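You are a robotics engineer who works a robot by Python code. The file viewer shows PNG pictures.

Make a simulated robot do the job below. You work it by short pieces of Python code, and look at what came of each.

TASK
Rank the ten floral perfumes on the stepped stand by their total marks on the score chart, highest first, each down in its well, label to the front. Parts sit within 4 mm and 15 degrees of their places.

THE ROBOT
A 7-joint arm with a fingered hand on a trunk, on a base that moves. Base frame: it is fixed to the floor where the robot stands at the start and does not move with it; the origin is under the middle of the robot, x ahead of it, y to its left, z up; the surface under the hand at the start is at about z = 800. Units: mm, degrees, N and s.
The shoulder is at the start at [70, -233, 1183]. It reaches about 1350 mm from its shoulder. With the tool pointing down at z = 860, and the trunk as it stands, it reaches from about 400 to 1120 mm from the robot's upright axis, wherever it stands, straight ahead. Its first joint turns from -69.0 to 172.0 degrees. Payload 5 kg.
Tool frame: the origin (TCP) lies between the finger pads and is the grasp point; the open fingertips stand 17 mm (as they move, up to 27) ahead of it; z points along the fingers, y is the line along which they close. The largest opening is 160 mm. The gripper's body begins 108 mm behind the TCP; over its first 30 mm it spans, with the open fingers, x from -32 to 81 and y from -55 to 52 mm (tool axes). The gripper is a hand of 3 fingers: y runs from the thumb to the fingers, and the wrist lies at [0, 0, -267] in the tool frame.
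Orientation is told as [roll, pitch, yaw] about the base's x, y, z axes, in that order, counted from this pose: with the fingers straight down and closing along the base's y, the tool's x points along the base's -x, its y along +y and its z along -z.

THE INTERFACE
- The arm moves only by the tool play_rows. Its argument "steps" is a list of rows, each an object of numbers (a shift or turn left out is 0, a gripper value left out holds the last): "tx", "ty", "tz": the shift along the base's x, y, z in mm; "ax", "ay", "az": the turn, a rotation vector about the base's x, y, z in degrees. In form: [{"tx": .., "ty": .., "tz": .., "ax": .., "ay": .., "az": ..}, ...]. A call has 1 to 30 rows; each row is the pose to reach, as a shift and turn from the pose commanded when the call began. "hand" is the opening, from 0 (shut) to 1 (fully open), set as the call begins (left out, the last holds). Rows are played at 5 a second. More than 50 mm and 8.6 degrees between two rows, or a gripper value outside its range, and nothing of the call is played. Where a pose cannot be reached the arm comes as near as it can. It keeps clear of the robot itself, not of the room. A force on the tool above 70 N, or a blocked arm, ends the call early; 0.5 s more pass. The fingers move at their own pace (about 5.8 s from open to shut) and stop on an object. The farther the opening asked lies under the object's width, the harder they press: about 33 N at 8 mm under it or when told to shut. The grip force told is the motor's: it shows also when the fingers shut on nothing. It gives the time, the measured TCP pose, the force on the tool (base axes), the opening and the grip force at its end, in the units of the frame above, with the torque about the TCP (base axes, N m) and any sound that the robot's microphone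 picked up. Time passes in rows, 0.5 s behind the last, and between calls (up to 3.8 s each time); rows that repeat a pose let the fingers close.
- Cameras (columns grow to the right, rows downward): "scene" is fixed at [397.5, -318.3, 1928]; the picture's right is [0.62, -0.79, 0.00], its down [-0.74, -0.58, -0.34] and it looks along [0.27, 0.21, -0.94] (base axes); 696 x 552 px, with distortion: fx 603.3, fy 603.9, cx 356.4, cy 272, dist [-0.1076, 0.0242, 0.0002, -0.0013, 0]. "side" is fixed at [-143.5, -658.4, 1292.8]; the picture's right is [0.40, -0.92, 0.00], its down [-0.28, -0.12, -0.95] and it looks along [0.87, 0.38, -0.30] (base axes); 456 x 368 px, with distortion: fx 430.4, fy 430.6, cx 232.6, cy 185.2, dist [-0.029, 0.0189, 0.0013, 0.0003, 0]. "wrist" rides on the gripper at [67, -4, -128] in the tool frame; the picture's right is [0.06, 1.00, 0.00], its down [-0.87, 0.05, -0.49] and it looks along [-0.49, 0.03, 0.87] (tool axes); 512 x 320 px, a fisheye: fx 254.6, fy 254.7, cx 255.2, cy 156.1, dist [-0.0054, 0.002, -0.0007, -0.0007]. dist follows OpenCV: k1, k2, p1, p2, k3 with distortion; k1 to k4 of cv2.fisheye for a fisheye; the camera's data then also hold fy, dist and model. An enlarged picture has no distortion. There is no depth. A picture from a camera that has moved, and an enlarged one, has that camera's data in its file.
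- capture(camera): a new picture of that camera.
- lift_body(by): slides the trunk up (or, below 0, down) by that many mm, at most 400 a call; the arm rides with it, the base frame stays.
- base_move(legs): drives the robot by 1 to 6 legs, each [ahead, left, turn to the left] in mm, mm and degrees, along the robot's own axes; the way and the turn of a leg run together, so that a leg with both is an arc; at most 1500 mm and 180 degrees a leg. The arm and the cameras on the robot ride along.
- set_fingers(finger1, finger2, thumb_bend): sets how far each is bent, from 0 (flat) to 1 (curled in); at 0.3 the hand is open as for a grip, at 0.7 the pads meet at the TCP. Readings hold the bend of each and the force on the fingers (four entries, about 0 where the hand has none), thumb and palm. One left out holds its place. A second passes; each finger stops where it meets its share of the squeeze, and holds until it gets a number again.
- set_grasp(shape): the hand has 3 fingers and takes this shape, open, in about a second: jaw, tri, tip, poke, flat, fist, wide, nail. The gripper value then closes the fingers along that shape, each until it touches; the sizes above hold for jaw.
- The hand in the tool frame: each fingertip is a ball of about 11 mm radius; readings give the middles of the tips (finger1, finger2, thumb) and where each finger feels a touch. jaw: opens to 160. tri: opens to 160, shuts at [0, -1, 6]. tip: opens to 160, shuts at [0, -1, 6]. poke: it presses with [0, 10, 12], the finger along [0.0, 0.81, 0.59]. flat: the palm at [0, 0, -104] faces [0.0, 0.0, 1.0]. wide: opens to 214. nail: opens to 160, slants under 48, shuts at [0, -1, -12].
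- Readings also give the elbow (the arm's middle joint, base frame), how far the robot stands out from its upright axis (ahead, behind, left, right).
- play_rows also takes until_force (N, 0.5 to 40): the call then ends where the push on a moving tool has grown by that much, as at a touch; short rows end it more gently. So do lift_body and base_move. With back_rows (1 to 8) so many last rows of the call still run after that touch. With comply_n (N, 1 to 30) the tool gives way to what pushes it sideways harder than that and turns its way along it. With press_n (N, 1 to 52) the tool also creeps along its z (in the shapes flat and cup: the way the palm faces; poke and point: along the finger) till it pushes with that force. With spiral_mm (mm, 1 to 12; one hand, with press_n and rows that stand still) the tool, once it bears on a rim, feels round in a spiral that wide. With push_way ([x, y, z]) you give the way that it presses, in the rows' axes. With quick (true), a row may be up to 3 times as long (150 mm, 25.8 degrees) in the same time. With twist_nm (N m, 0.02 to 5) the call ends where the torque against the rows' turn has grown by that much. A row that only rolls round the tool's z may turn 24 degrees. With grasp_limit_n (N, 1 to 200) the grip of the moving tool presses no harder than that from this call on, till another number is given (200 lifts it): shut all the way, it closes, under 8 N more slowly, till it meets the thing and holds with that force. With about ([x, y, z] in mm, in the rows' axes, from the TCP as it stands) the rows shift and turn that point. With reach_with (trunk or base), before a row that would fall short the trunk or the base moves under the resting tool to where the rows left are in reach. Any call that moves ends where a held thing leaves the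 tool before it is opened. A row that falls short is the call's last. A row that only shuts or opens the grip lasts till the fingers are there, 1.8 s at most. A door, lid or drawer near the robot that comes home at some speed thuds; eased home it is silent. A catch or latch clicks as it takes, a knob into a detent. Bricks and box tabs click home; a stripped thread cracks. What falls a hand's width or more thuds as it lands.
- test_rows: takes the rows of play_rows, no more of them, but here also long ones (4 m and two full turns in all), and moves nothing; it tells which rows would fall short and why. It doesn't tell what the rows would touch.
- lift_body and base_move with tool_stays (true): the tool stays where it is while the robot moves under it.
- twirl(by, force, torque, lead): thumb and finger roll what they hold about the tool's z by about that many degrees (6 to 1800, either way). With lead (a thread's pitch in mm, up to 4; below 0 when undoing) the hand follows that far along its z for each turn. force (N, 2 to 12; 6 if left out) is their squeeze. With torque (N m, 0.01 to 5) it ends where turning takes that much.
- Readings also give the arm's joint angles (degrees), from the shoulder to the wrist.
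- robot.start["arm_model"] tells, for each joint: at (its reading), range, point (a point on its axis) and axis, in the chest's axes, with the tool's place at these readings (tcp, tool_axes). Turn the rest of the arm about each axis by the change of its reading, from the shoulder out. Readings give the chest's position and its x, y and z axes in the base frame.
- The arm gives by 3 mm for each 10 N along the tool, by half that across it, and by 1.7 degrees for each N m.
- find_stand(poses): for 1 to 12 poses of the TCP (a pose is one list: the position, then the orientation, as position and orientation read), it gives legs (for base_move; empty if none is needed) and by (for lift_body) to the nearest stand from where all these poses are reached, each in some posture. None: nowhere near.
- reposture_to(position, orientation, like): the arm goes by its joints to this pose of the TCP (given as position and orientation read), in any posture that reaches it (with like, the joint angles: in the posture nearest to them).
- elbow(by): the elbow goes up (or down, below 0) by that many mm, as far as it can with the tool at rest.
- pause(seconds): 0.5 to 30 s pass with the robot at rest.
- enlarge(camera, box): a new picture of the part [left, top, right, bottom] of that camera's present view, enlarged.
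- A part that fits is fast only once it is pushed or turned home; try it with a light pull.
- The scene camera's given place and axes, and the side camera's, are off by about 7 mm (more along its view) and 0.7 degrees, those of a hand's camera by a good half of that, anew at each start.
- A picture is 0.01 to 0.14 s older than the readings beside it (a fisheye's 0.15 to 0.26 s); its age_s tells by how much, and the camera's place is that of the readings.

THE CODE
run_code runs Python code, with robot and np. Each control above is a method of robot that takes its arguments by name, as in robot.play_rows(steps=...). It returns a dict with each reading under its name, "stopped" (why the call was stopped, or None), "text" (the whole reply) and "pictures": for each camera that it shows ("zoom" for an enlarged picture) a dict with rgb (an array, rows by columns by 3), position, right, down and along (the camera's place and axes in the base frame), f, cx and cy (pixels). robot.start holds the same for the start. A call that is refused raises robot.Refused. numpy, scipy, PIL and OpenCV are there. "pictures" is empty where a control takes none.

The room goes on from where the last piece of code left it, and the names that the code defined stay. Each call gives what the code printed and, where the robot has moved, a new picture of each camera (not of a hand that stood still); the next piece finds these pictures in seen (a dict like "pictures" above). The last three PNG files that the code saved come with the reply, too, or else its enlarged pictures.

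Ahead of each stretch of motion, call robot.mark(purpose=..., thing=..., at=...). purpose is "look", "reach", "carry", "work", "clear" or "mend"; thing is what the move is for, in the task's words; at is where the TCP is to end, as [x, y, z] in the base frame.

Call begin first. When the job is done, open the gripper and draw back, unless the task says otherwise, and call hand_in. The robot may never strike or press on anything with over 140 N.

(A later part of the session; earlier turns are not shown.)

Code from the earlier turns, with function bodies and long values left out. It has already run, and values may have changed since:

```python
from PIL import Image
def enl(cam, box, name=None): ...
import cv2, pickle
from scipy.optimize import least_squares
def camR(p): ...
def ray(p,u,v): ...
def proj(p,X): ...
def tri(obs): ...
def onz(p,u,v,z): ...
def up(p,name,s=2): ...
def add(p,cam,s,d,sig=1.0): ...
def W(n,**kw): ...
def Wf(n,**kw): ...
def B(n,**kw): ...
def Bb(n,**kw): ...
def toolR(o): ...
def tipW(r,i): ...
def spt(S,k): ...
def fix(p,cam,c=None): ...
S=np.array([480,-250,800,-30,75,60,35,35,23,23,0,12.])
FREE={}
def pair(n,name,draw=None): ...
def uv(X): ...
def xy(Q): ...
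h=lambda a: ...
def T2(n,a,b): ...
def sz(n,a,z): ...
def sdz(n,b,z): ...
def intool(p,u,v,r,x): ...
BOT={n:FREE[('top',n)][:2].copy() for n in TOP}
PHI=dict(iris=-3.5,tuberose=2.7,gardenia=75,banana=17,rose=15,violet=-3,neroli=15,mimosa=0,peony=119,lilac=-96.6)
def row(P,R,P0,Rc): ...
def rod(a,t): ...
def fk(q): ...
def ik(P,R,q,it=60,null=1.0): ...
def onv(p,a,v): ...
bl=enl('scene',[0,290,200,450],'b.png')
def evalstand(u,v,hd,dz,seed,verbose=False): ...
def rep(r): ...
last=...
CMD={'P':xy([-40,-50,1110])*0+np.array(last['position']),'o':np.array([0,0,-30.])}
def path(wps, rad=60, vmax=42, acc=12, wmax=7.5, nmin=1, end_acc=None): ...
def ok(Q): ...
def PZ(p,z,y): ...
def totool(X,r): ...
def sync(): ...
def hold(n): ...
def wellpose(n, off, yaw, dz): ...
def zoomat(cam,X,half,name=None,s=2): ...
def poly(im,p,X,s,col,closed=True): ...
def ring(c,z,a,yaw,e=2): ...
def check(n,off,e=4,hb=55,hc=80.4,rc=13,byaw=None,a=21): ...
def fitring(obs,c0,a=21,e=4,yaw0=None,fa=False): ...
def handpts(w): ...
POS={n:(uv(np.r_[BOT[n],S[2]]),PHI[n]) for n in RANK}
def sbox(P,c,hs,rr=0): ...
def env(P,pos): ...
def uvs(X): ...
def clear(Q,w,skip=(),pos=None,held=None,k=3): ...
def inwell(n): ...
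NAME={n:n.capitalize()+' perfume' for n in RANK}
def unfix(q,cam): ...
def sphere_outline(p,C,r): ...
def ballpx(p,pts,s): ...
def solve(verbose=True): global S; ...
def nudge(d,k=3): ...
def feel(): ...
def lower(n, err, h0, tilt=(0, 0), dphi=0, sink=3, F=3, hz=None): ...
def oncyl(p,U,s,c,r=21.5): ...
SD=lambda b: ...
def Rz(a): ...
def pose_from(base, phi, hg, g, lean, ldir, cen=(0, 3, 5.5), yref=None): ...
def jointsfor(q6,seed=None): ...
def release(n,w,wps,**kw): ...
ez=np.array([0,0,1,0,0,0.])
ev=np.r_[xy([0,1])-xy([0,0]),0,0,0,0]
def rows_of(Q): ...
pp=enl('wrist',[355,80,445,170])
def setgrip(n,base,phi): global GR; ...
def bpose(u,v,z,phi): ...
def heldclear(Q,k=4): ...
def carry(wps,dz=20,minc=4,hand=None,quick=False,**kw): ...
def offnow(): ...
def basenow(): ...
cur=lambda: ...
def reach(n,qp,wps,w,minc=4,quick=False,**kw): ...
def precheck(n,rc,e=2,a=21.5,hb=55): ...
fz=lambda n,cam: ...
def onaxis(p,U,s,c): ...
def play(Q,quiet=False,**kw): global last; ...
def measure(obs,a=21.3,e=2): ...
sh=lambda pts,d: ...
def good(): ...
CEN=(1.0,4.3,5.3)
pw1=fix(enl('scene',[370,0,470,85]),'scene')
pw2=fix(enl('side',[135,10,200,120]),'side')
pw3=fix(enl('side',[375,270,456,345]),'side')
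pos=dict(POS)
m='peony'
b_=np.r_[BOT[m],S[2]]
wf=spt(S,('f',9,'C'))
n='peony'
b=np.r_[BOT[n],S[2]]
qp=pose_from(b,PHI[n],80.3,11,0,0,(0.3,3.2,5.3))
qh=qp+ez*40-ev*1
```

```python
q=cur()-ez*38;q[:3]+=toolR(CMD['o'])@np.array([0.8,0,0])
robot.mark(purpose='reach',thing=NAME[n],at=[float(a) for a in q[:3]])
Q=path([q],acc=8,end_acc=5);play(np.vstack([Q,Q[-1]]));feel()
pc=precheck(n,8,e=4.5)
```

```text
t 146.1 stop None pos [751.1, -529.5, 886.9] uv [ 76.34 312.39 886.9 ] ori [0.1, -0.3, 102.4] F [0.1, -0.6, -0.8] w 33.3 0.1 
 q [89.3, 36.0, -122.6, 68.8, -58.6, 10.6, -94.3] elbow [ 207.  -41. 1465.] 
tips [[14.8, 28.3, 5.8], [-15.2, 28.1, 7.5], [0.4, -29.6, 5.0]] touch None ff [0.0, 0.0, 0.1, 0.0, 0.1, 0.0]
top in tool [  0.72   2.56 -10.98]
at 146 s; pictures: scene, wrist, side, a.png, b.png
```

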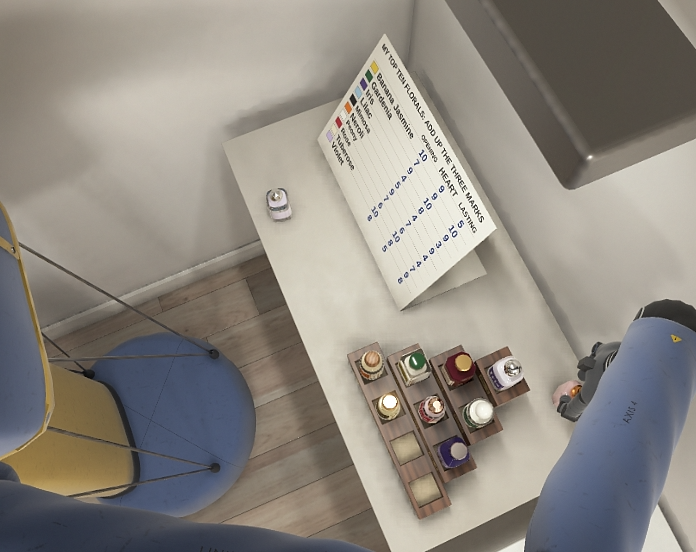

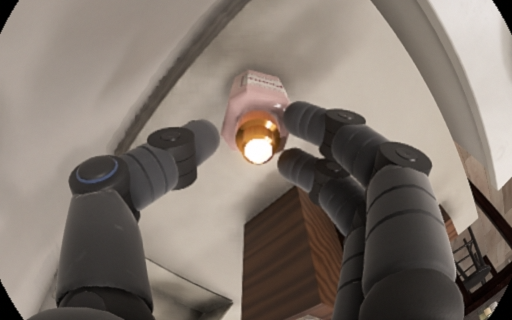

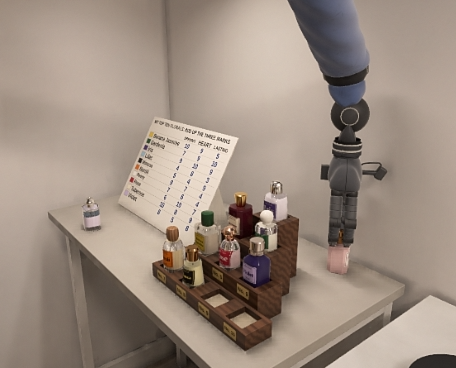

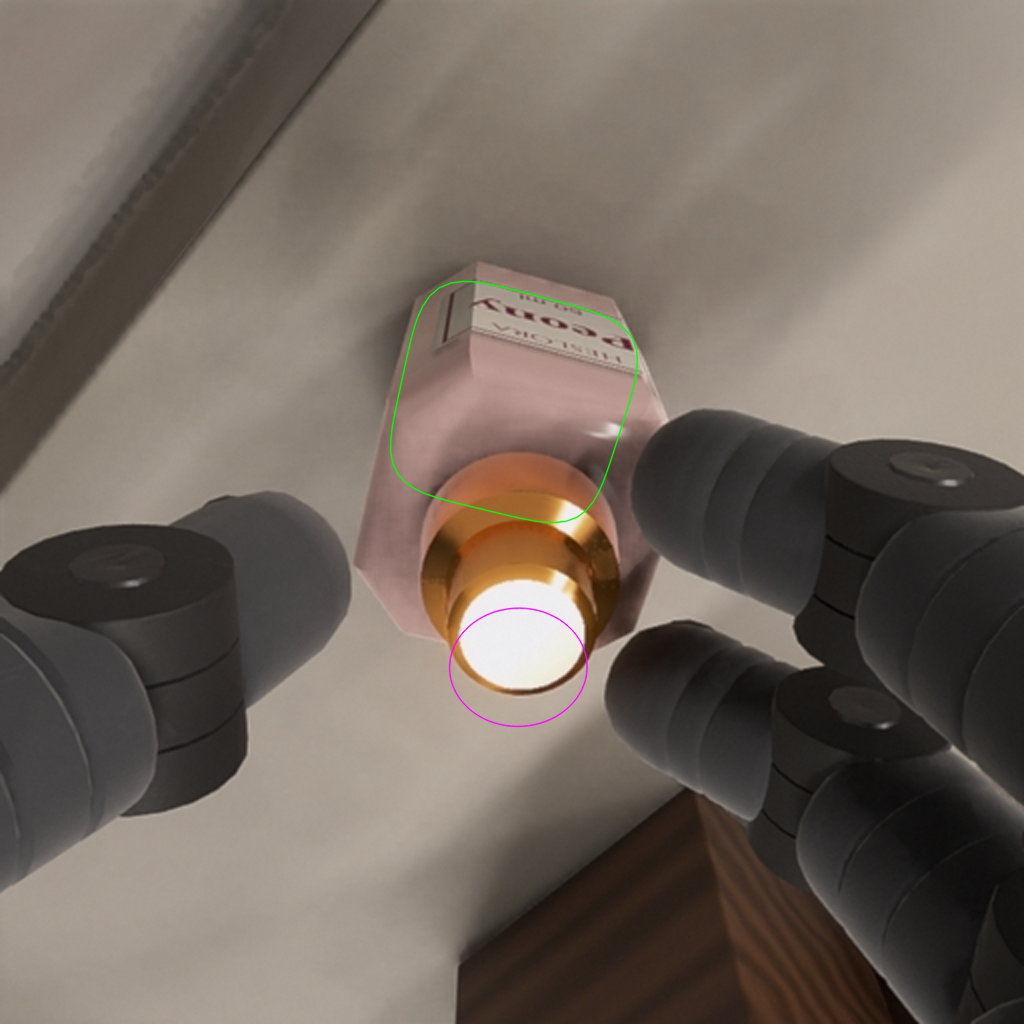

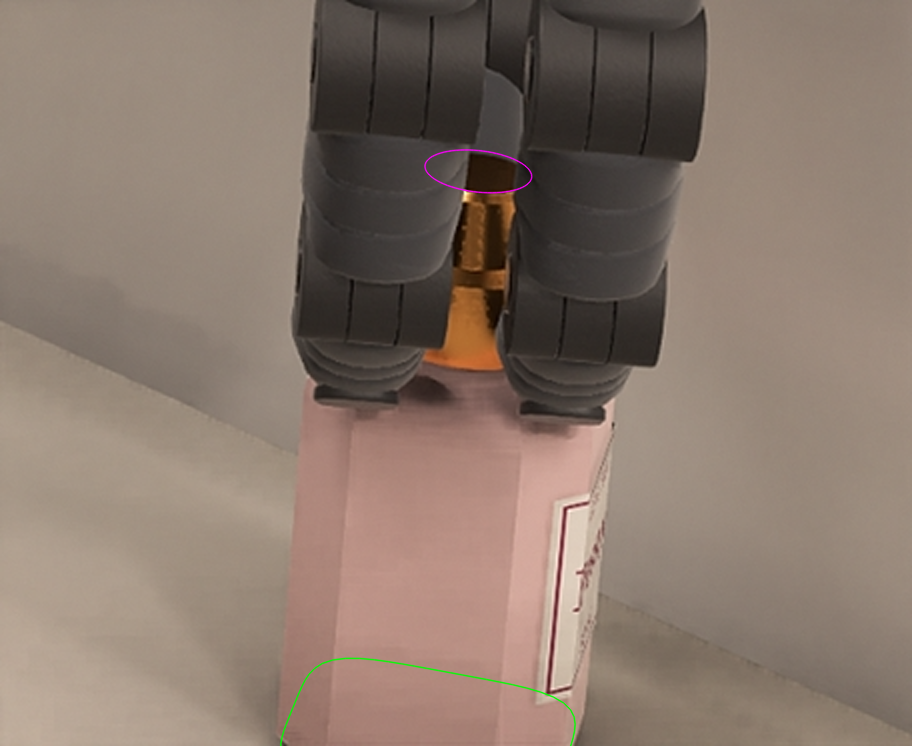

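```python
play(nudge([0.6,0,1.0],6),hand=11.9/160,grasp_limit_n=13);feel()
pc=precheck(n,8,e=4.5)
```

```text
t 147.8 stop None pos [751.4, -530.6, 887.7] uv [ 77.17 313.17 887.7 ] ori [0.2, -0.1, 102.4] F [-0.5, 0.5, 3.7] w 14.4 11.3 
 q [89.3, 35.8, -122.7, 68.6, -58.7, 10.7, -94.4] elbow [ 205.  -42. 1464.] 
tips [[14.3, 17.2, 4.9], [-15.0, 14.1, 4.7], [0.0, -17.2, 3.6]] touch [[10.5, 12.5, 12.5], [-8.3, 8.7, 5.6], [0.6, -7.9, 5.6]] ff [9.1, 3.9, 0.0, 0.0, 9.4, 0.0]
top in tool [ -0.37   2.63 -10.17]
at 148 s; pictures: scene, wrist, side, a.png, b.png
```

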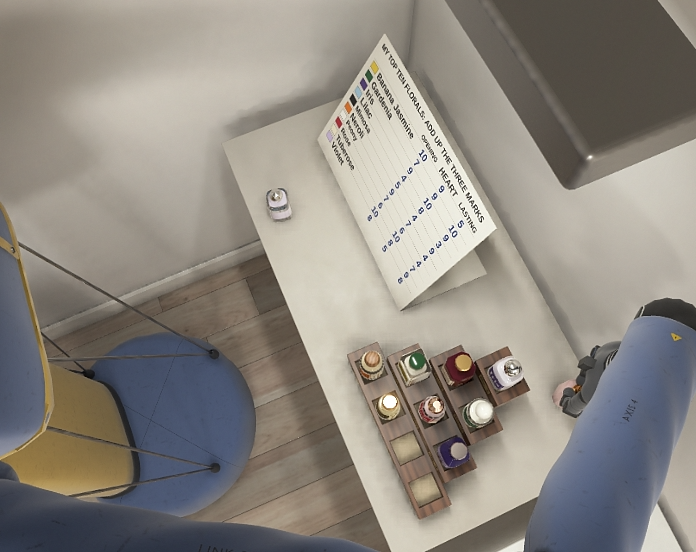

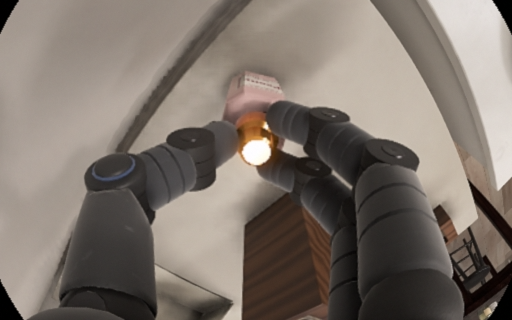

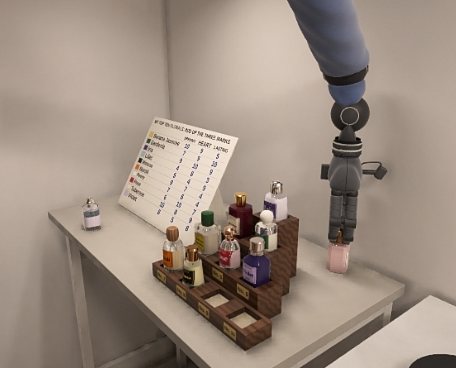

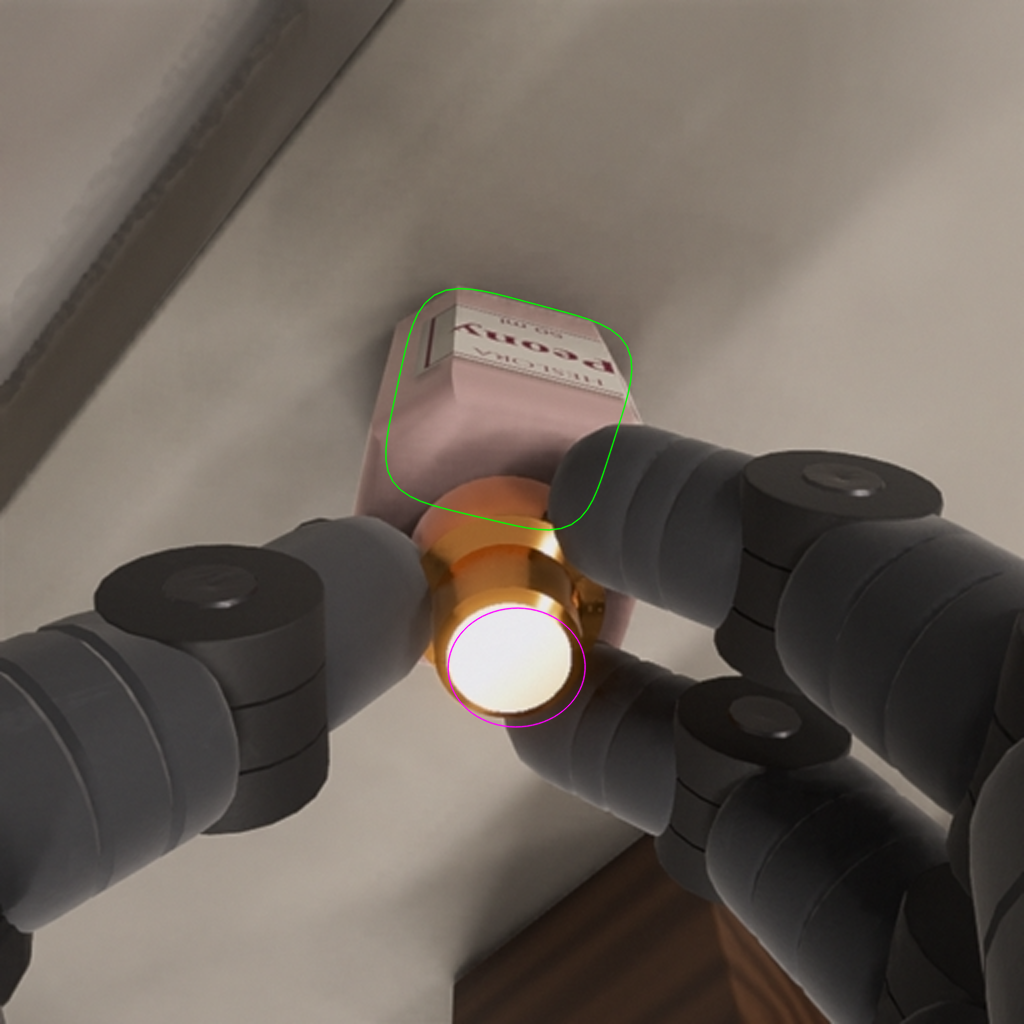

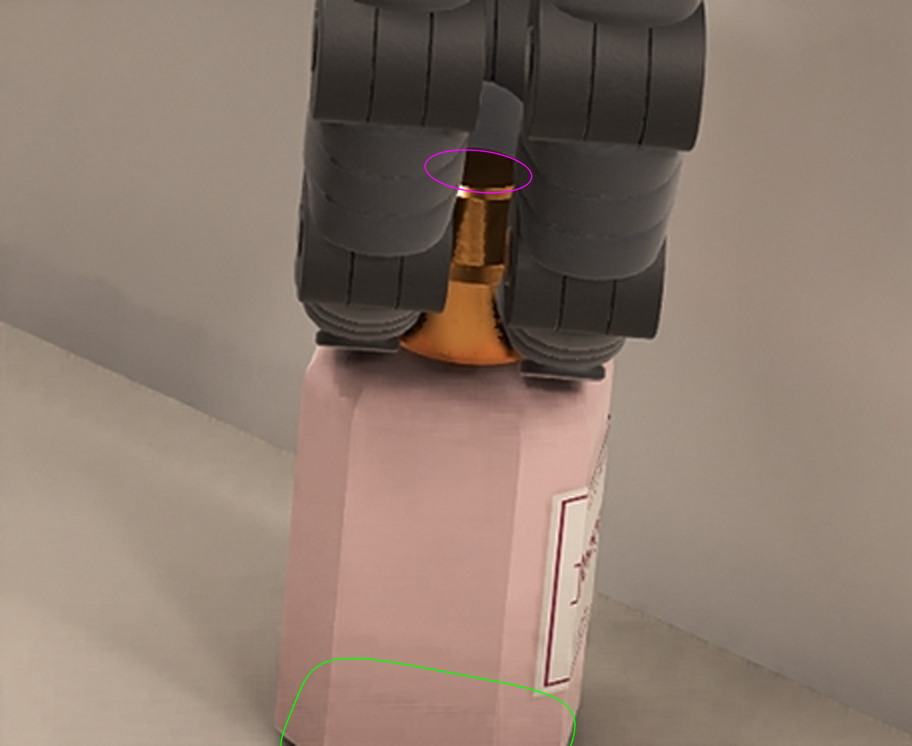

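```python
b2=b+toolR(last['orientation'])@np.array([-1,-1.5,0])
setgrip(n,b2,PHI[n]+0.5)
if carry([(82,303,860,119.5),(110,262,880,116),(158,140,890,75),(140,-22,882,18),(60,-22,872,0),(39,0,862,0)],rad=[35,25,70,60,25,10],vmax=38,acc=9):
    ck=check(n,offnow(),e=4.5,hb=66,hc=97.7,rc=8,a=21.7)
```

```text
26 [('wall', 10.2), ('rose', 22.0), ('violet', 24.9), ('mimosa', 28.4)] [('step0', 7.9), ('step1', 8.9), ('violet', 19.9), ('rose', 24.2)]
t 150.0 stop stopped in row 10: the held thing left the tool; the commanded pose is now the measured one pos [593.5, -526.0, 972.4] uv [146.88 171.41 972.4 ] ori [-0.1, -0.5, 67.9] F [-0.9, 0.1, -0.4] w 12.3 0.0 
 q [95.5, 55.4, -117.6, 93.7, -66.6, 1.5, -58.0] elbow [ 345. -169. 1504.] 
tips [[15.5, 16.7, 6.2], [-15.5, 16.5, 6.2], [0.1, -16.5, 4.0]] touch None ff [0.0, 0.0, 0.0, 0.1, 0.1, 0.0]
base vs well floor [105.98 170.58  65.6 ]
at 150 s; pictures: scene, wrist, side, a.png, b.png, c.png
```

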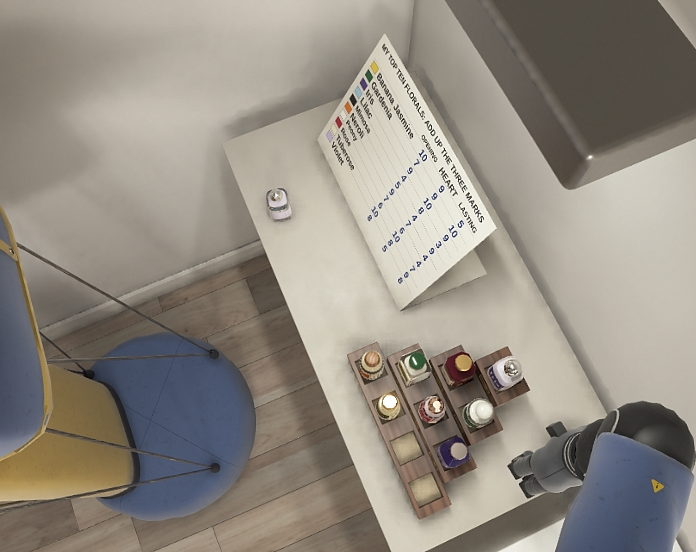

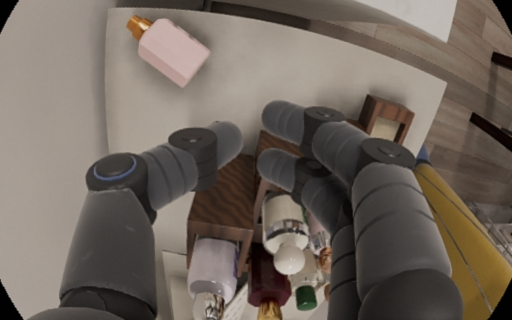

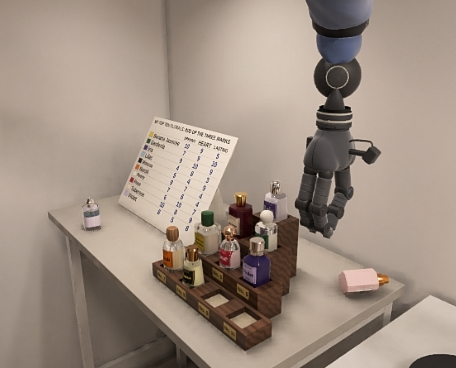

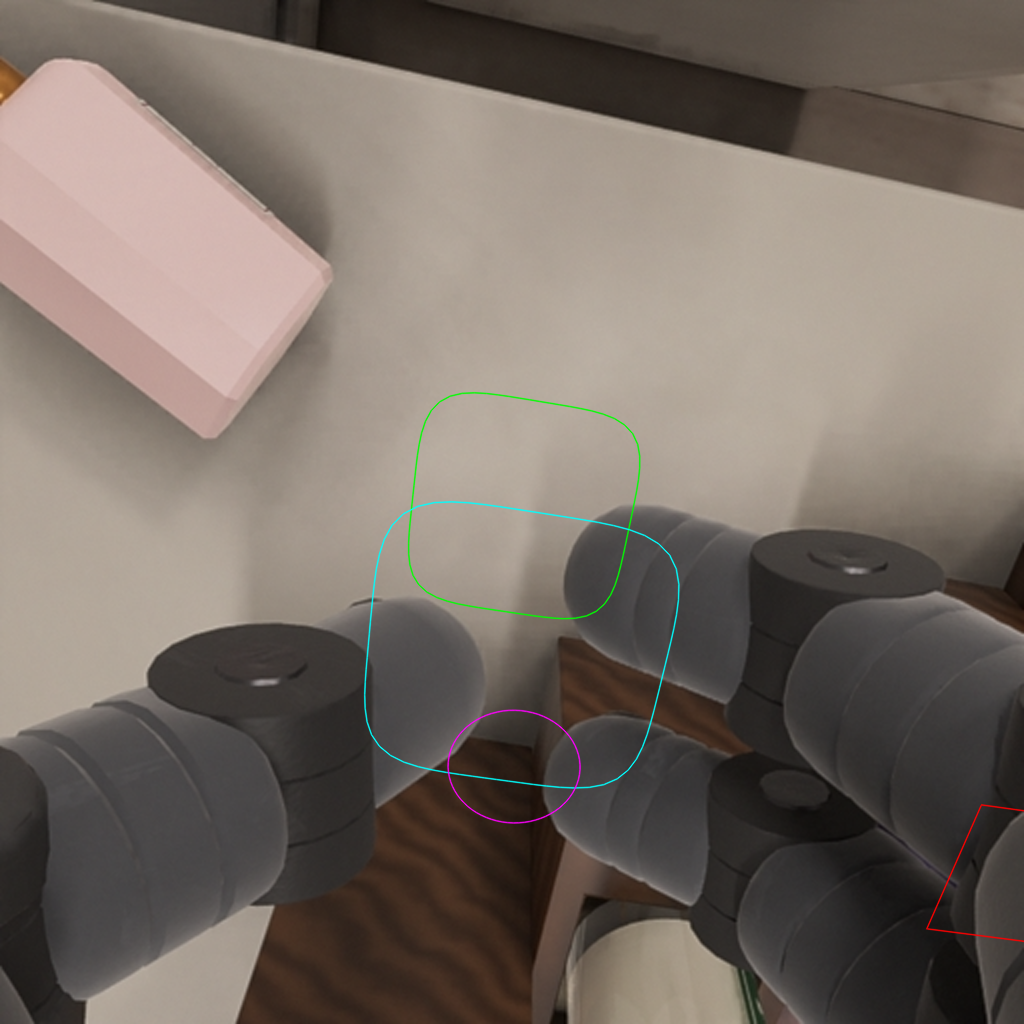

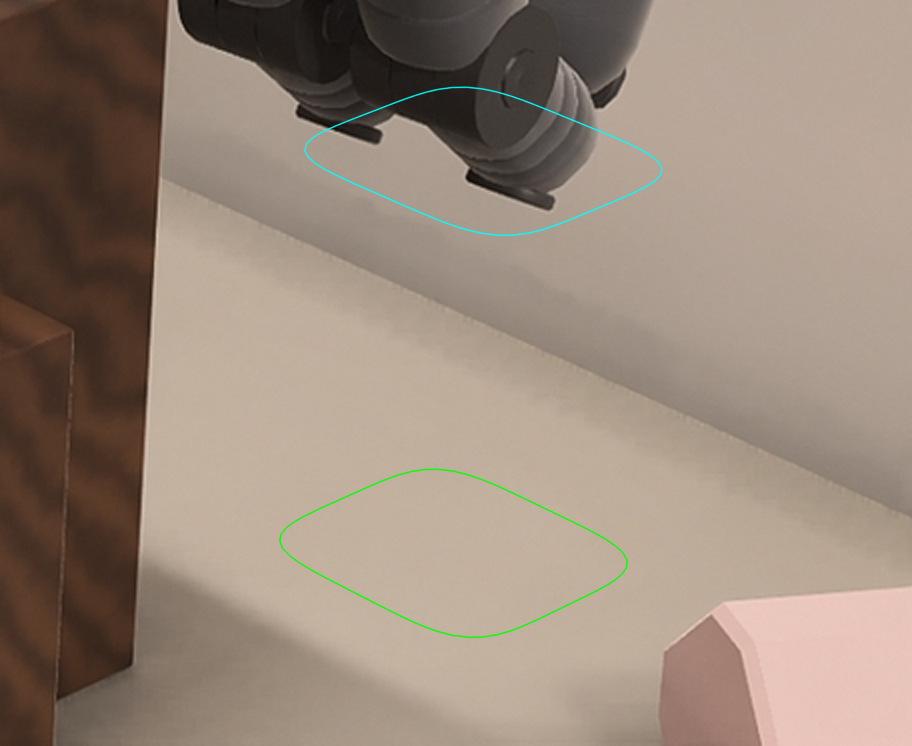

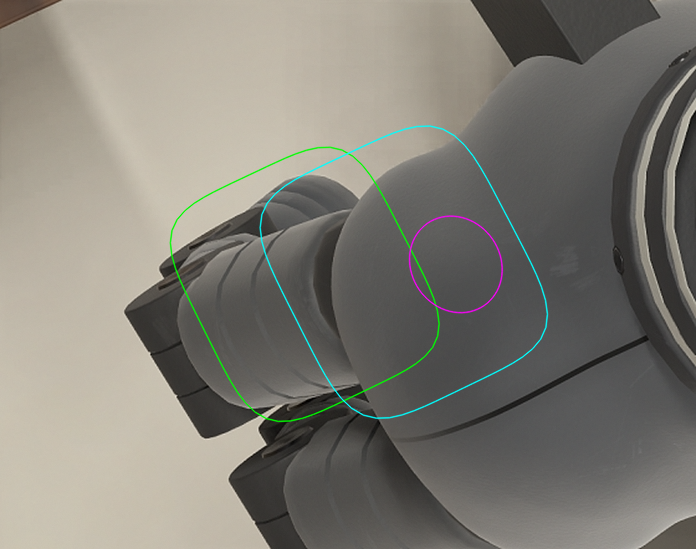

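```python
print(last['text'])
robot.mark(purpose='mend',thing=NAME['peony'],at=[float(a) for a in last['position']])
last=robot.pause(seconds=0.5);rep(last)
pa=fix(enl('wrist',[115,0,225,100]),'wrist');up(pa,'a.png')
pb_=fix(enl('side',[330,252,402,312]),'side');up(pb_,'b.png')
```

```text
t: 150.0
position: [593.5, -526.0, 972.4]
orientation: [-0.1, -0.5, 67.9]
force: [-0.9, 0.1, -0.4]
wrist_torque: [0.0, -0.03, -0.01]
grip_width: 12.3
grip_force: 0.0
shape: jaw
bend: [0.67, 0.68, 0.67]
finger forces: [0.0, 0.0, 0.0, 0.1, 0.1, 0.0]
fingertips: [[15.5, 16.7, 6.2], [-15.5, 16.5, 6.2], [0.1, -16.5, 4.0]]
joint angles: [95.5, 55.4, -117.6, 93.7, -66.6, 1.5, -58.0]
elbow: [199.7, -542.1, 1503.5]
joints allow a turn about the tool's z of: [230.0, -120.0]
trunk travel left (down, up): [-879.0, 61.0]
robot x, y, heading: [145.5, 250.6, -27.7]
stands out: [831.0, 280.0, 280.0, 782.0]
chest position: [148.8, 240.4, 1489.4]
chest axes: [[0.8837, -0.468, -0.0035], [0.468, 0.8837, 0.006], [0.0002, -0.0069, 1.0]]
stopped in row 10: the held thing left the tool; the commanded pose is now the measured one
t 150.5 stop None pos [593.4, -527.5, 973.9] uv [148.25 172.03 973.9 ] ori [-0.1, -0.5, 67.8] F [-0.3, -0.6, 0.7] w 12.4 0.0 
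 q [95.5, 55.6, -117.5, 93.8, -66.6, 1.6, -58.1] elbow [ 345. -172. 1503.]
at 150 s; pictures: scene, wrist, side, a.png, b.png
```

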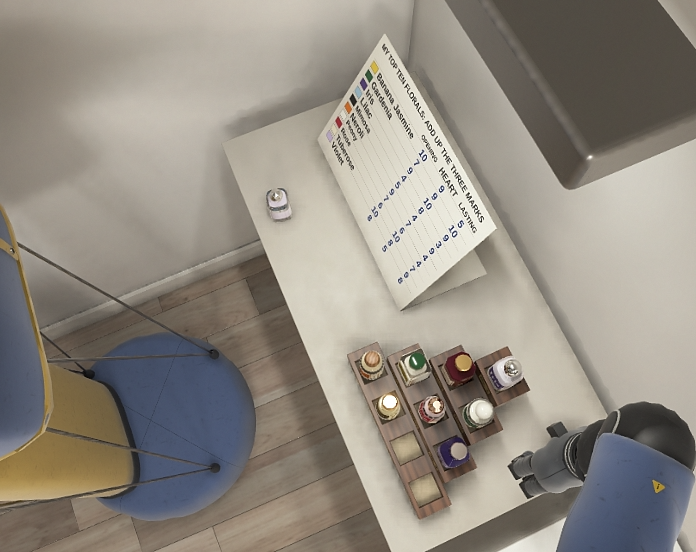

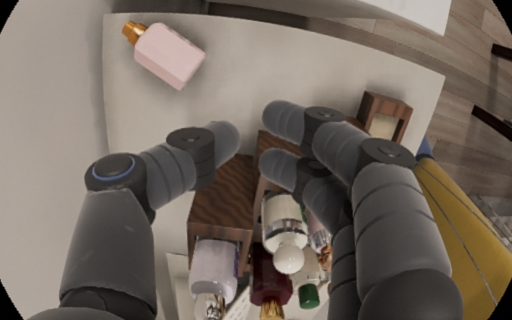

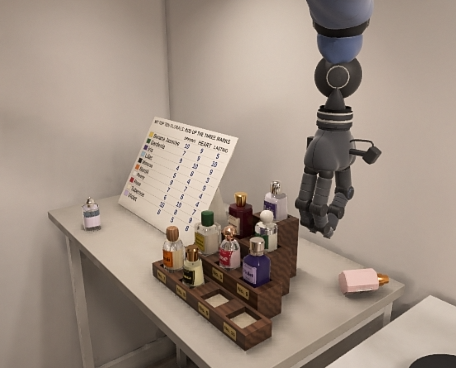

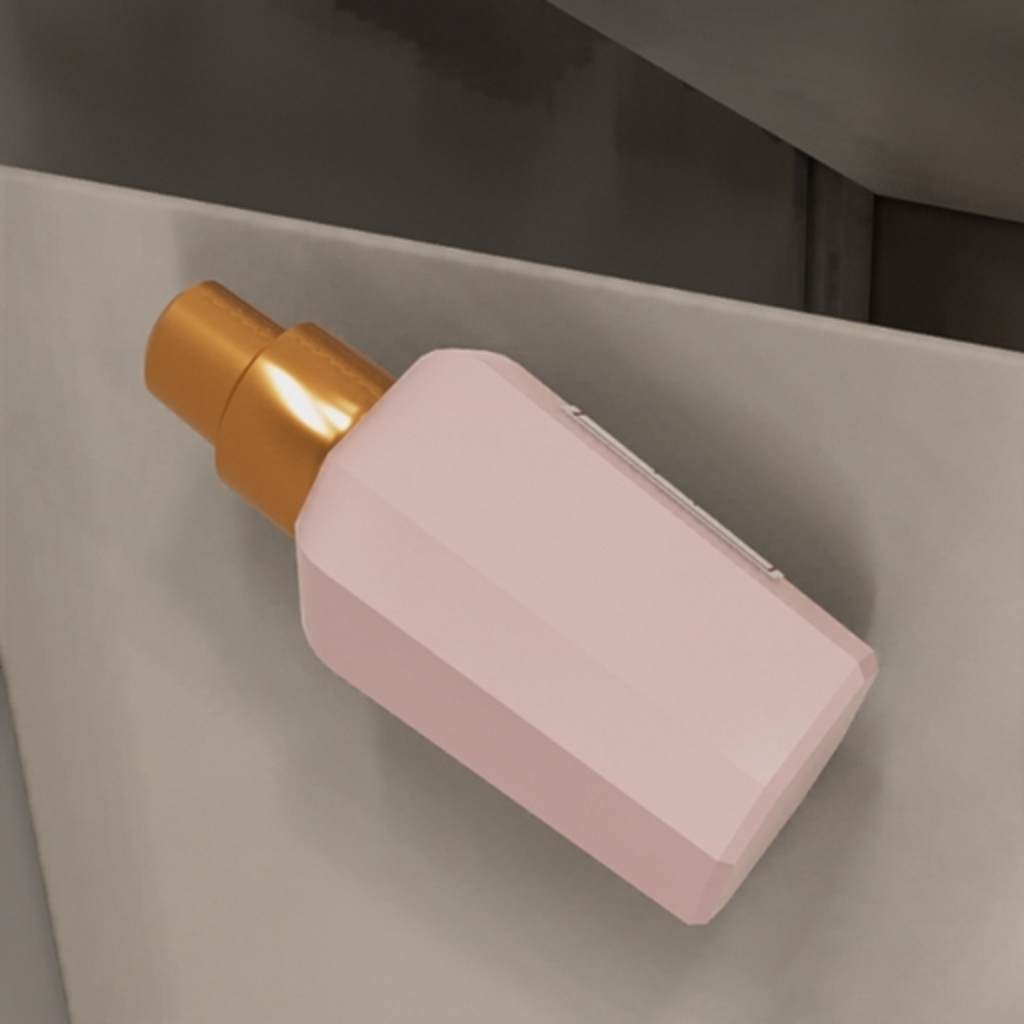

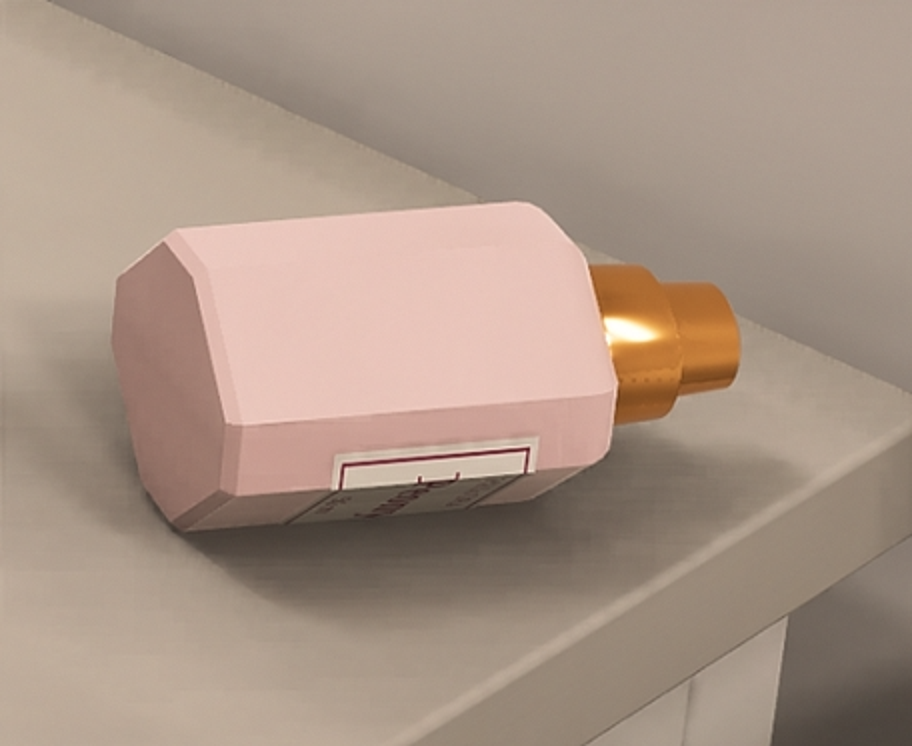

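```python
def octv(x,k,hh):
    # lying bottle: base centre x[:2], axis azimuth x[2] (from +v toward +u), roll x[3]
    ax=np.array([np.sin(np.radians(x[2])),np.cos(np.radians(x[2])),0]);sd_=np.array([ax[1],-ax[0],0]);D=24.3;c_=6.5
    s_,t_={'A':(D,c_),'B':(c_,D),'C':(-c_,D),'D':(-D,c_),'E':(D,-c_),'O':(0,0)}[k];r_=np.radians(x[3])
    return xy(np.r_[x[:2],x[4]]+ax*hh+sd_*(s_*np.cos(r_)-t_*np.sin(r_))+np.array([0,0,1])*(s_*np.sin(r_)+t_*np.cos(r_)))
PT=[(pa,'A',2,(857,661)),(pa,'B',2,(760,783)),(pa,'C',2,(718,859)),(pa,'D',2,(690,924)),(pb_,'A',2,(241,424)),(pb_,'B',2,(209,268)),(pb_,'C',2,(180,228)),(pb_,'E',2,(238,494))]
LN=[(pa,'C',(312,563)),(pa,'D',(330,668)),(pa,'B',(350,474)),(pb_,'A',(585,397)),(pb_,'C',(505,203)),(pb_,'E',(575,467)),(pb_,'O',(725,334)),(pa,'O',(182,335))]
def rs(x):
    o=[]
    for p,k,hh,U in PT: o+=list(proj(p,octv(x,k,hh))[0]-h(U))
    for p,k,U in LN:
        a,b_=proj(p,[octv(x,k,0),octv(x,k,70)]);d=(b_-a)/np.linalg.norm(b_-a);w=np.array(h(U))-a;o.append(d[0]*w[1]-d[1]*w[0])
    return np.r_[o,(x[4]-S[2]-24.3)*2]
r=least_squares(rs,[150,270,25,0,824]);LY=r.x;print(LY,r.fun.round(1))
print('cap end',uv(octv(LY,'O',98)))
sync()
HL=40;cen=np.array([0,1.2,5.3])
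R=toolR([0,0,S[3]-LY[2]]);qpick=np.r_[octv(LY,'O',HL)-R@cen,0,0,S[3]-LY[2]];print(uv(qpick[:3]),clear(qpick,66,['peony']),jointsfor(qpick))
for u_ in(-290,-240):
  for al in(0,20,35,50,65):
    o=[0,-90,S[3]+al];R=toolR(o);q6=np.r_[xy([u_,-48,S[2]+HL])-R@cen,o]
    q,e,E=ik(np.array(last['chest axes'])@(q6[:3]-np.array(last['chest position'])),np.array(last['chest axes'])@R,[80,30,-110,110,-40,0,90],it=80)
    print(u_,al,R[:,0].round(2),R[:,2].round(2),clear(q6,64,['peony']),q.round(0),round(e,1))
```

```text
[150.15 236.97  30.02   0.03 826.39] [ 0.5  0.8  2.3  2.3 -0.6  1.3 -1.2  0.4  2.9  0.3  1.4  1.   0.1  1.1
  0.8  0.7  0.6  0.3 -0.3  0.3 -1.   0.1 -1.2  0.2  3.8]
cap end [199.18 321.82 826.39]
[171.2  271.   831.69] [('table', 13.5), ('wall', 56.2), ('step3', 83.0)] (array([  83.2 ,   42.6 , -119.48,   66.3 ,  -56.34,    8.27,   57.5 ]), np.float64(2.410206358135626e-13), array([ 259.05,  -81.19, 1418.99]))
-290 0 [-0.  0. -1.] [ 0.88 -0.47 -0.  ] [('table', -48.0), ('step0', 75.7), ('neroli', 101.8)] [  58.   10. -142.  107.  -38. -115.   89.] 207.4
-290 20 [-0.  0. -1.] [ 0.99 -0.14 -0.  ] [('table', -48.0), ('step0', 53.5), ('neroli', 82.5)] [-10.  33. -60. 107.  45.   7. -73.] 0.0
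-290 35 [-0. -0. -1.] [ 0.99  0.12 -0.  ] [('table', -48.0), ('step0', 34.2), ('neroli', 63.5)] [ -1.  43. -68. 107.  37.  10. -65.] 0.0
-290 50 [-0. -0. -1.] [ 0.93  0.38 -0.  ] [('table', -48.0), ('step0', 26.5), ('neroli', 52.3)] [  7.  48. -71. 105.  26.  18. -59.] 0.0
-290 65 [-0. -0. -1.] [ 0.8  0.6 -0. ] [('table', -48.0), ('step0', 16.4), ('neroli', 37.5)] [ 14.  51. -72. 102.  13.  28. -56.] 0.0
-240 0 [-0.  0. -1.] [ 0.88 -0.47 -0.  ] [('table', -48.0), ('step0', 28.7), ('neroli', 56.7)] [  58.   14. -144.  109.  -40. -115.   93.] 219.4
-240 20 [-0.  0. -1.] [ 0.99 -0.14 -0.  ] [('table', -48.0), ('step0', 20.2), ('neroli', 48.5)] [-11.  38. -59. 108.  45.   8. -70.] 0.0
-240 35 [-0. -0. -1.] [ 0.99  0.12 -0.  ] [('table', -48.0), ('step0', 6.9), ('neroli', 29.2)] [ -2.  47. -67. 107.  38.  13. -61.] 0.0
-240 50 [-0. -0. -1.] [ 0.93  0.38 -0.  ] [('table', -48.0), ('step0', -10.8), ('neroli', 10.2)] [  6.  52. -71. 105.  28.  21. -56.] 0.0
-240 65 [-0. -0. -1.] [ 0.8  0.6 -0. ] [('table', -48.0), ('step0', -12.2), ('neroli', 2.0)] [ 13.  54. -72. 101.  14.  32. -54.] 0.0
at 150 s; pictures: none, as the robot has not moved
```

```python
_env=env
def env(P,pos):
    o=_env(P,pos);o['table']=sbox(P,[-245.5,137.5,S[2]-45],[457,234,45]);o['counter']=sbox(P,[765,137,S[2]-400],[500,245,400]);return o
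LY[4]=825.5;R=toolR([0,0,S[3]-LY[2]]);qpick=np.r_[octv(LY,'O',HL)-R@cen,0,0,S[3]-LY[2]]
def U6(u,v,z,p,yr): return np.r_[xy([u,v,z]),0,p,S[3]+yr]
def standpath(al,u_=-290,v_=-40):
    o=[0,-90,S[3]+al];qs=np.r_[xy([u_,v_,S[2]+HL])-toolR(o)@cen,o]
    return [U6(171,268,930,0,-30),U6(165,-50,985,-10,-15),U6(-60,-60,990,-50,al*.5),qs+ez*90,qs]
for al in(0,15,30,45,60,75):
    W_=standpath(al);t=robot.test_rows(steps=rows_of(np.array([qpick+ez*80,qpick]+W_)))['text']
    print(al,t.split('\n')[0],clear(np.array(W_),48,['peony']),clear(W_[-1],64,['peony']))
```

```text
0 every row is in reach [('table', 7.1), ('violet', 35.6), ('neroli', 42.1)] [('table', 7.1), ('step0', 73.4), ('neroli', 99.1)]
15 every row is in reach [('table', 8.0), ('violet', 35.6), ('neroli', 37.9)] [('table', 8.0), ('step0', 55.2), ('neroli', 84.4)]
30 every row is in reach [('table', 8.0), ('neroli', 35.1), ('violet', 35.6)] [('table', 8.0), ('step0', 35.2), ('neroli', 64.4)]
45 every row is in reach [('table', 4.7), ('step0', 28.8), ('neroli', 33.7)] [('table', 4.7), ('step0', 25.9), ('neroli', 51.5)]
60 every row is in reach [('table', -8.4), ('step0', 18.0), ('neroli', 25.4)] [('table', -8.4), ('step0', 16.8), ('neroli', 41.6)]
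75 every row is in reach [('table', -42.5), ('step0', -14.8), ('neroli', 4.0)] [('table', -42.5), ('step0', -14.8), ('neroli', 4.0)]
at 150 s; pictures: scene, wrist, side
```

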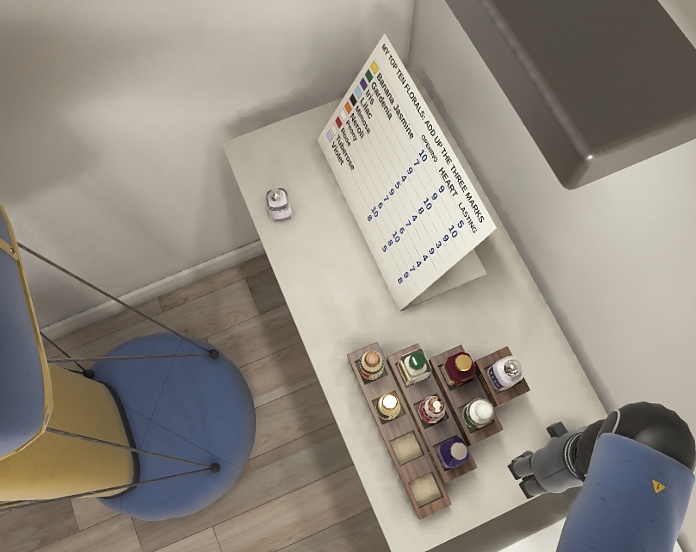

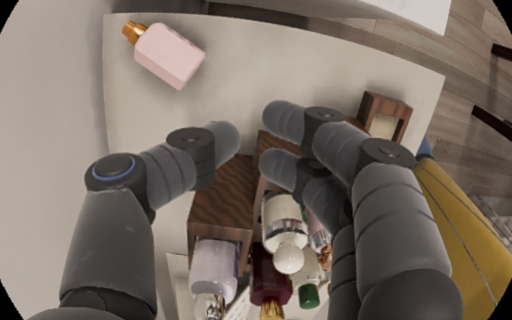

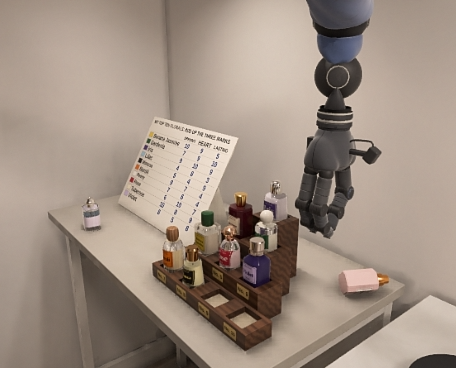

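```python
HL=42;R=toolR([0,0,S[3]-LY[2]]);qpick=np.r_[octv(LY,'O',HL)-R@cen,0,0,S[3]-LY[2]]
Q=path([qpick+ez*95,qpick],rad=[45],end_acc=5,wmax=8.2);Q=np.vstack([Q,Q[-1]]);cl=clear(Q,66,['peony']);print(len(Q),cl)
robot.mark(purpose='mend',thing=NAME['peony'],at=[float(a) for a in qpick[:3]])
if cl[0][1]>6 and ok(Q): play(Q,hand=68/160);feel()
def drawly(cam,half,f,s):
    p=zoomat(cam,octv(LY,'O',45),half);im=cv2.resize(p['rgb'],None,fx=s,fy=s,interpolation=cv2.INTER_CUBIC)
    for k in 'ABCDE': poly(im,p,[octv(LY,k,2),octv(LY,k,62)],s,(0,255,0),False)
    for i,r2 in enumerate((11,11,12.5)): poly(im,p,sphere_outline(p,tipW(last,i),r2),s,(0,255,255))
    Image.fromarray(im).save(f);return p
pa=drawly('wrist',110,'a.png',2);pb_=drawly('side',40,'b.png',2);print(totool(octv(LY,'O',HL),last))
```

```text
24 [('table', 12.6), ('counter', 46.2), ('gardenia', 50.1)]
t 155.5 stop None pos [671.9, -595.7, 829.3] uv [171.87 273.3  829.3 ] ori [0.0, 0.2, -57.7] F [-0.1, 0.3, -0.9] w 67.5 0.0 
 q [75.2, 44.5, -101.9, 64.4, -65.4, -0.4, 50.8] elbow [ 269. -105. 1374.] 
tips [[14.6, 44.2, 6.3], [-15.4, 44.3, 6.1], [0.4, -45.7, 4.8]] touch None ff [0.0, 0.1, 0.1, 0.0, 0.1, 0.0]
[0.31 0.64 3.8 ]
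at 156 s; pictures: scene, wrist, side, a.png, b.png
```

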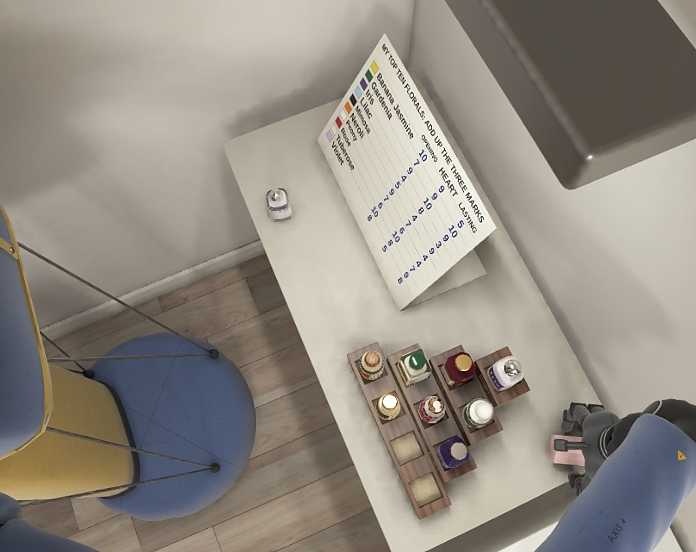

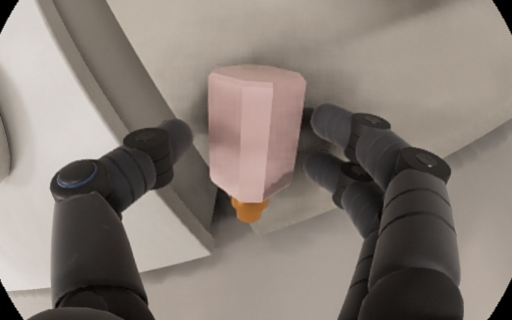

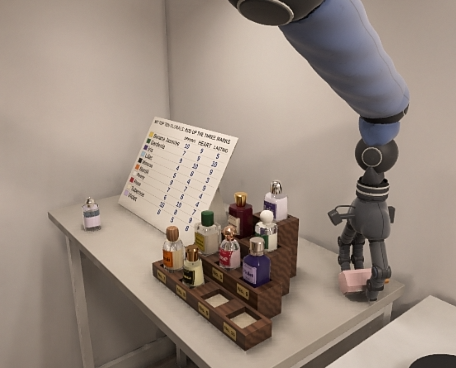

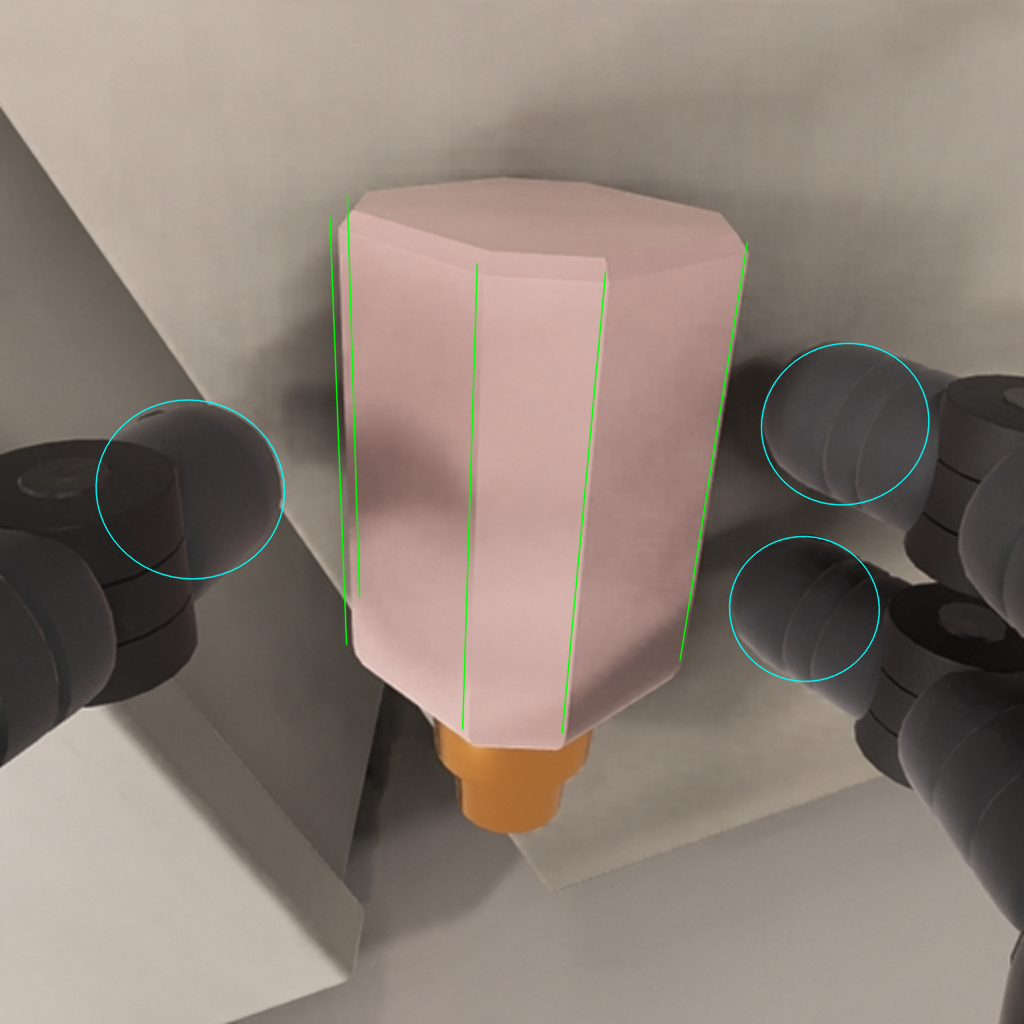

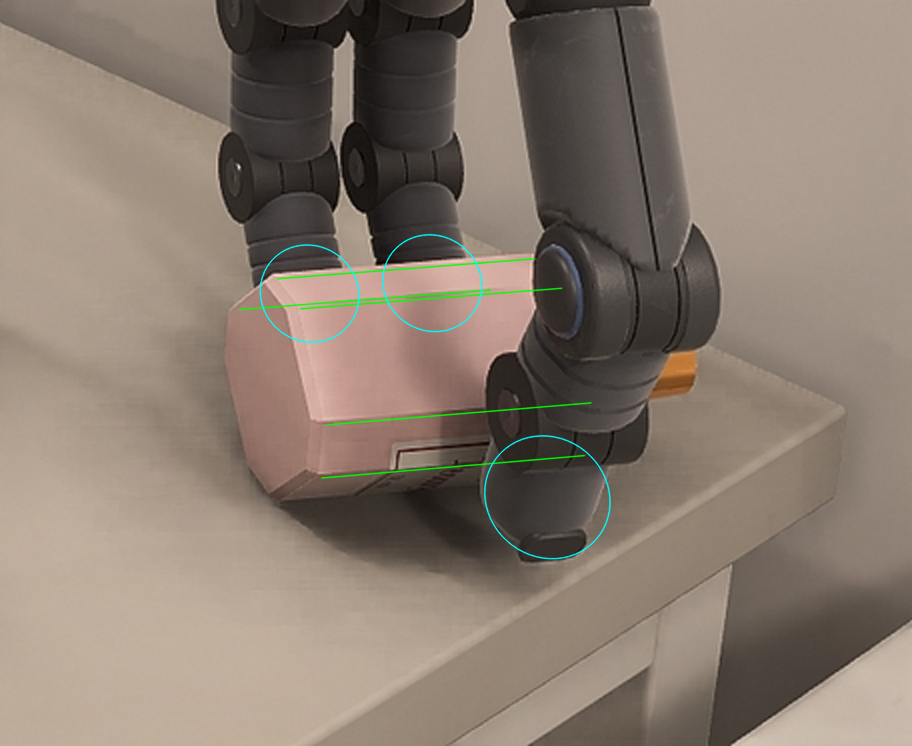

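```python
play(nudge([0,0,-1],6),hand=0,grasp_limit_n=18);feel()
pa=drawly('wrist',110,'a.png',2);pb_=drawly('side',40,'b.png',2);print(totool(octv(LY,'O',HL),last))
def track(Q):
    C=np.array(last['chest position']);A=np.array(last['chest axes']);q=np.array(last['joint angles'],float)
    for i,q6 in enumerate(Q):
        q,e,ps=ik(A@(q6[:3]-C),A@toolR(q6[3:]),q,null=.15,it=8)
        if i%3==0 or i==len(Q)-1: print(i,q.round(0),round(e,1),'elbow',uv(A.T@ps[3]+C).round(0),'wrist',uv(A.T@ps[5]+C).round(0))
W_=standpath(20);W_[-1]=W_[-1]+ez*9
Q=path(W_,rad=[50,90,90,50],vmax=40,acc=9,end_acc=5);print(len(Q),clear(Q,48,['peony']));track(Q)
```

```text
t 157.2 stop None pos [670.9, -595.4, 829.2] uv [172.08 272.27 829.2 ] ori [0.0, 0.2, -57.7] F [0.3, -0.7, 0.1] w 44.8 17.9 
 q [75.3, 44.5, -101.9, 64.5, -65.4, -0.4, 50.8] elbow [ 269. -105. 1374.] 
tips [[15.5, 33.4, 5.9], [-15.6, 33.3, 6.3], [0.1, -33.1, 5.5]] touch [[15.1, 25.4, 6.0], [-15.1, 25.1, 6.6], [0.1, -23.7, 4.6]] ff [8.2, 7.8, 0.1, 0.0, 15.6, 0.0]
[-0.48  1.32  3.7 ]
30 [('table', 18.7), ('violet', 23.0), ('neroli', 37.6)]
0 [  75.   45. -102.   64.  -65.   -0.   50.] 0.0 elbow [ 271. -102. 1375.] wrist [ 172.  273. 1104.]
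3 [  79.   48. -101.   70.  -70.   -1.   53.] 0.0 elbow [ 294. -115. 1409.] wrist [ 171.  266. 1169.]
6 [  82.   60. -101.   93.  -71.   -8.   58.] 0.0 elbow [ 367. -198. 1439.] wrist [ 163.  154. 1214.]
9 [  82.   71. -101.  112.  -70.  -15.   59.] 0.0 elbow [ 420. -293. 1452.] wrist [ 156.   23. 1232.]
12 [  79.   79. -102.  131.  -63.  -32.   56.] 0.0 elbow [ 447. -377. 1456.] wrist [ 109. -122. 1239.]
15 [  66.   79. -104.  141.  -31.  -56.   28.] 0.0 elbow [ 447. -387. 1426.] wrist [  24. -212. 1205.]
18 [  35.   66. -105.  141.   59.  -51.  -57.] 0.0 elbow [ 401. -368. 1274.] wrist [ -49. -272. 1133.]
21 [  23.   51. -100.  130.   73.  -26.  -73.] 0.0 elbow [ 313. -369. 1134.] wrist [-130. -298. 1023.]
24 [ 17.  41. -96. 115.  71.  -8. -70.] 0.0 elbow [ 241. -385. 1060.] wrist [-191. -296.  917.]
27 [ 13.  38. -92. 108.  69.  -4. -66.] 0.0 elbow [ 222. -410. 1040.] wrist [-196. -295.  862.]
29 [ 11.  38. -90. 107.  67.  -2. -66.] 0.0 elbow [ 219. -422. 1035.] wrist [-196. -295.  851.]
at 157 s; pictures: scene, wrist, side, a.png, b.png
```

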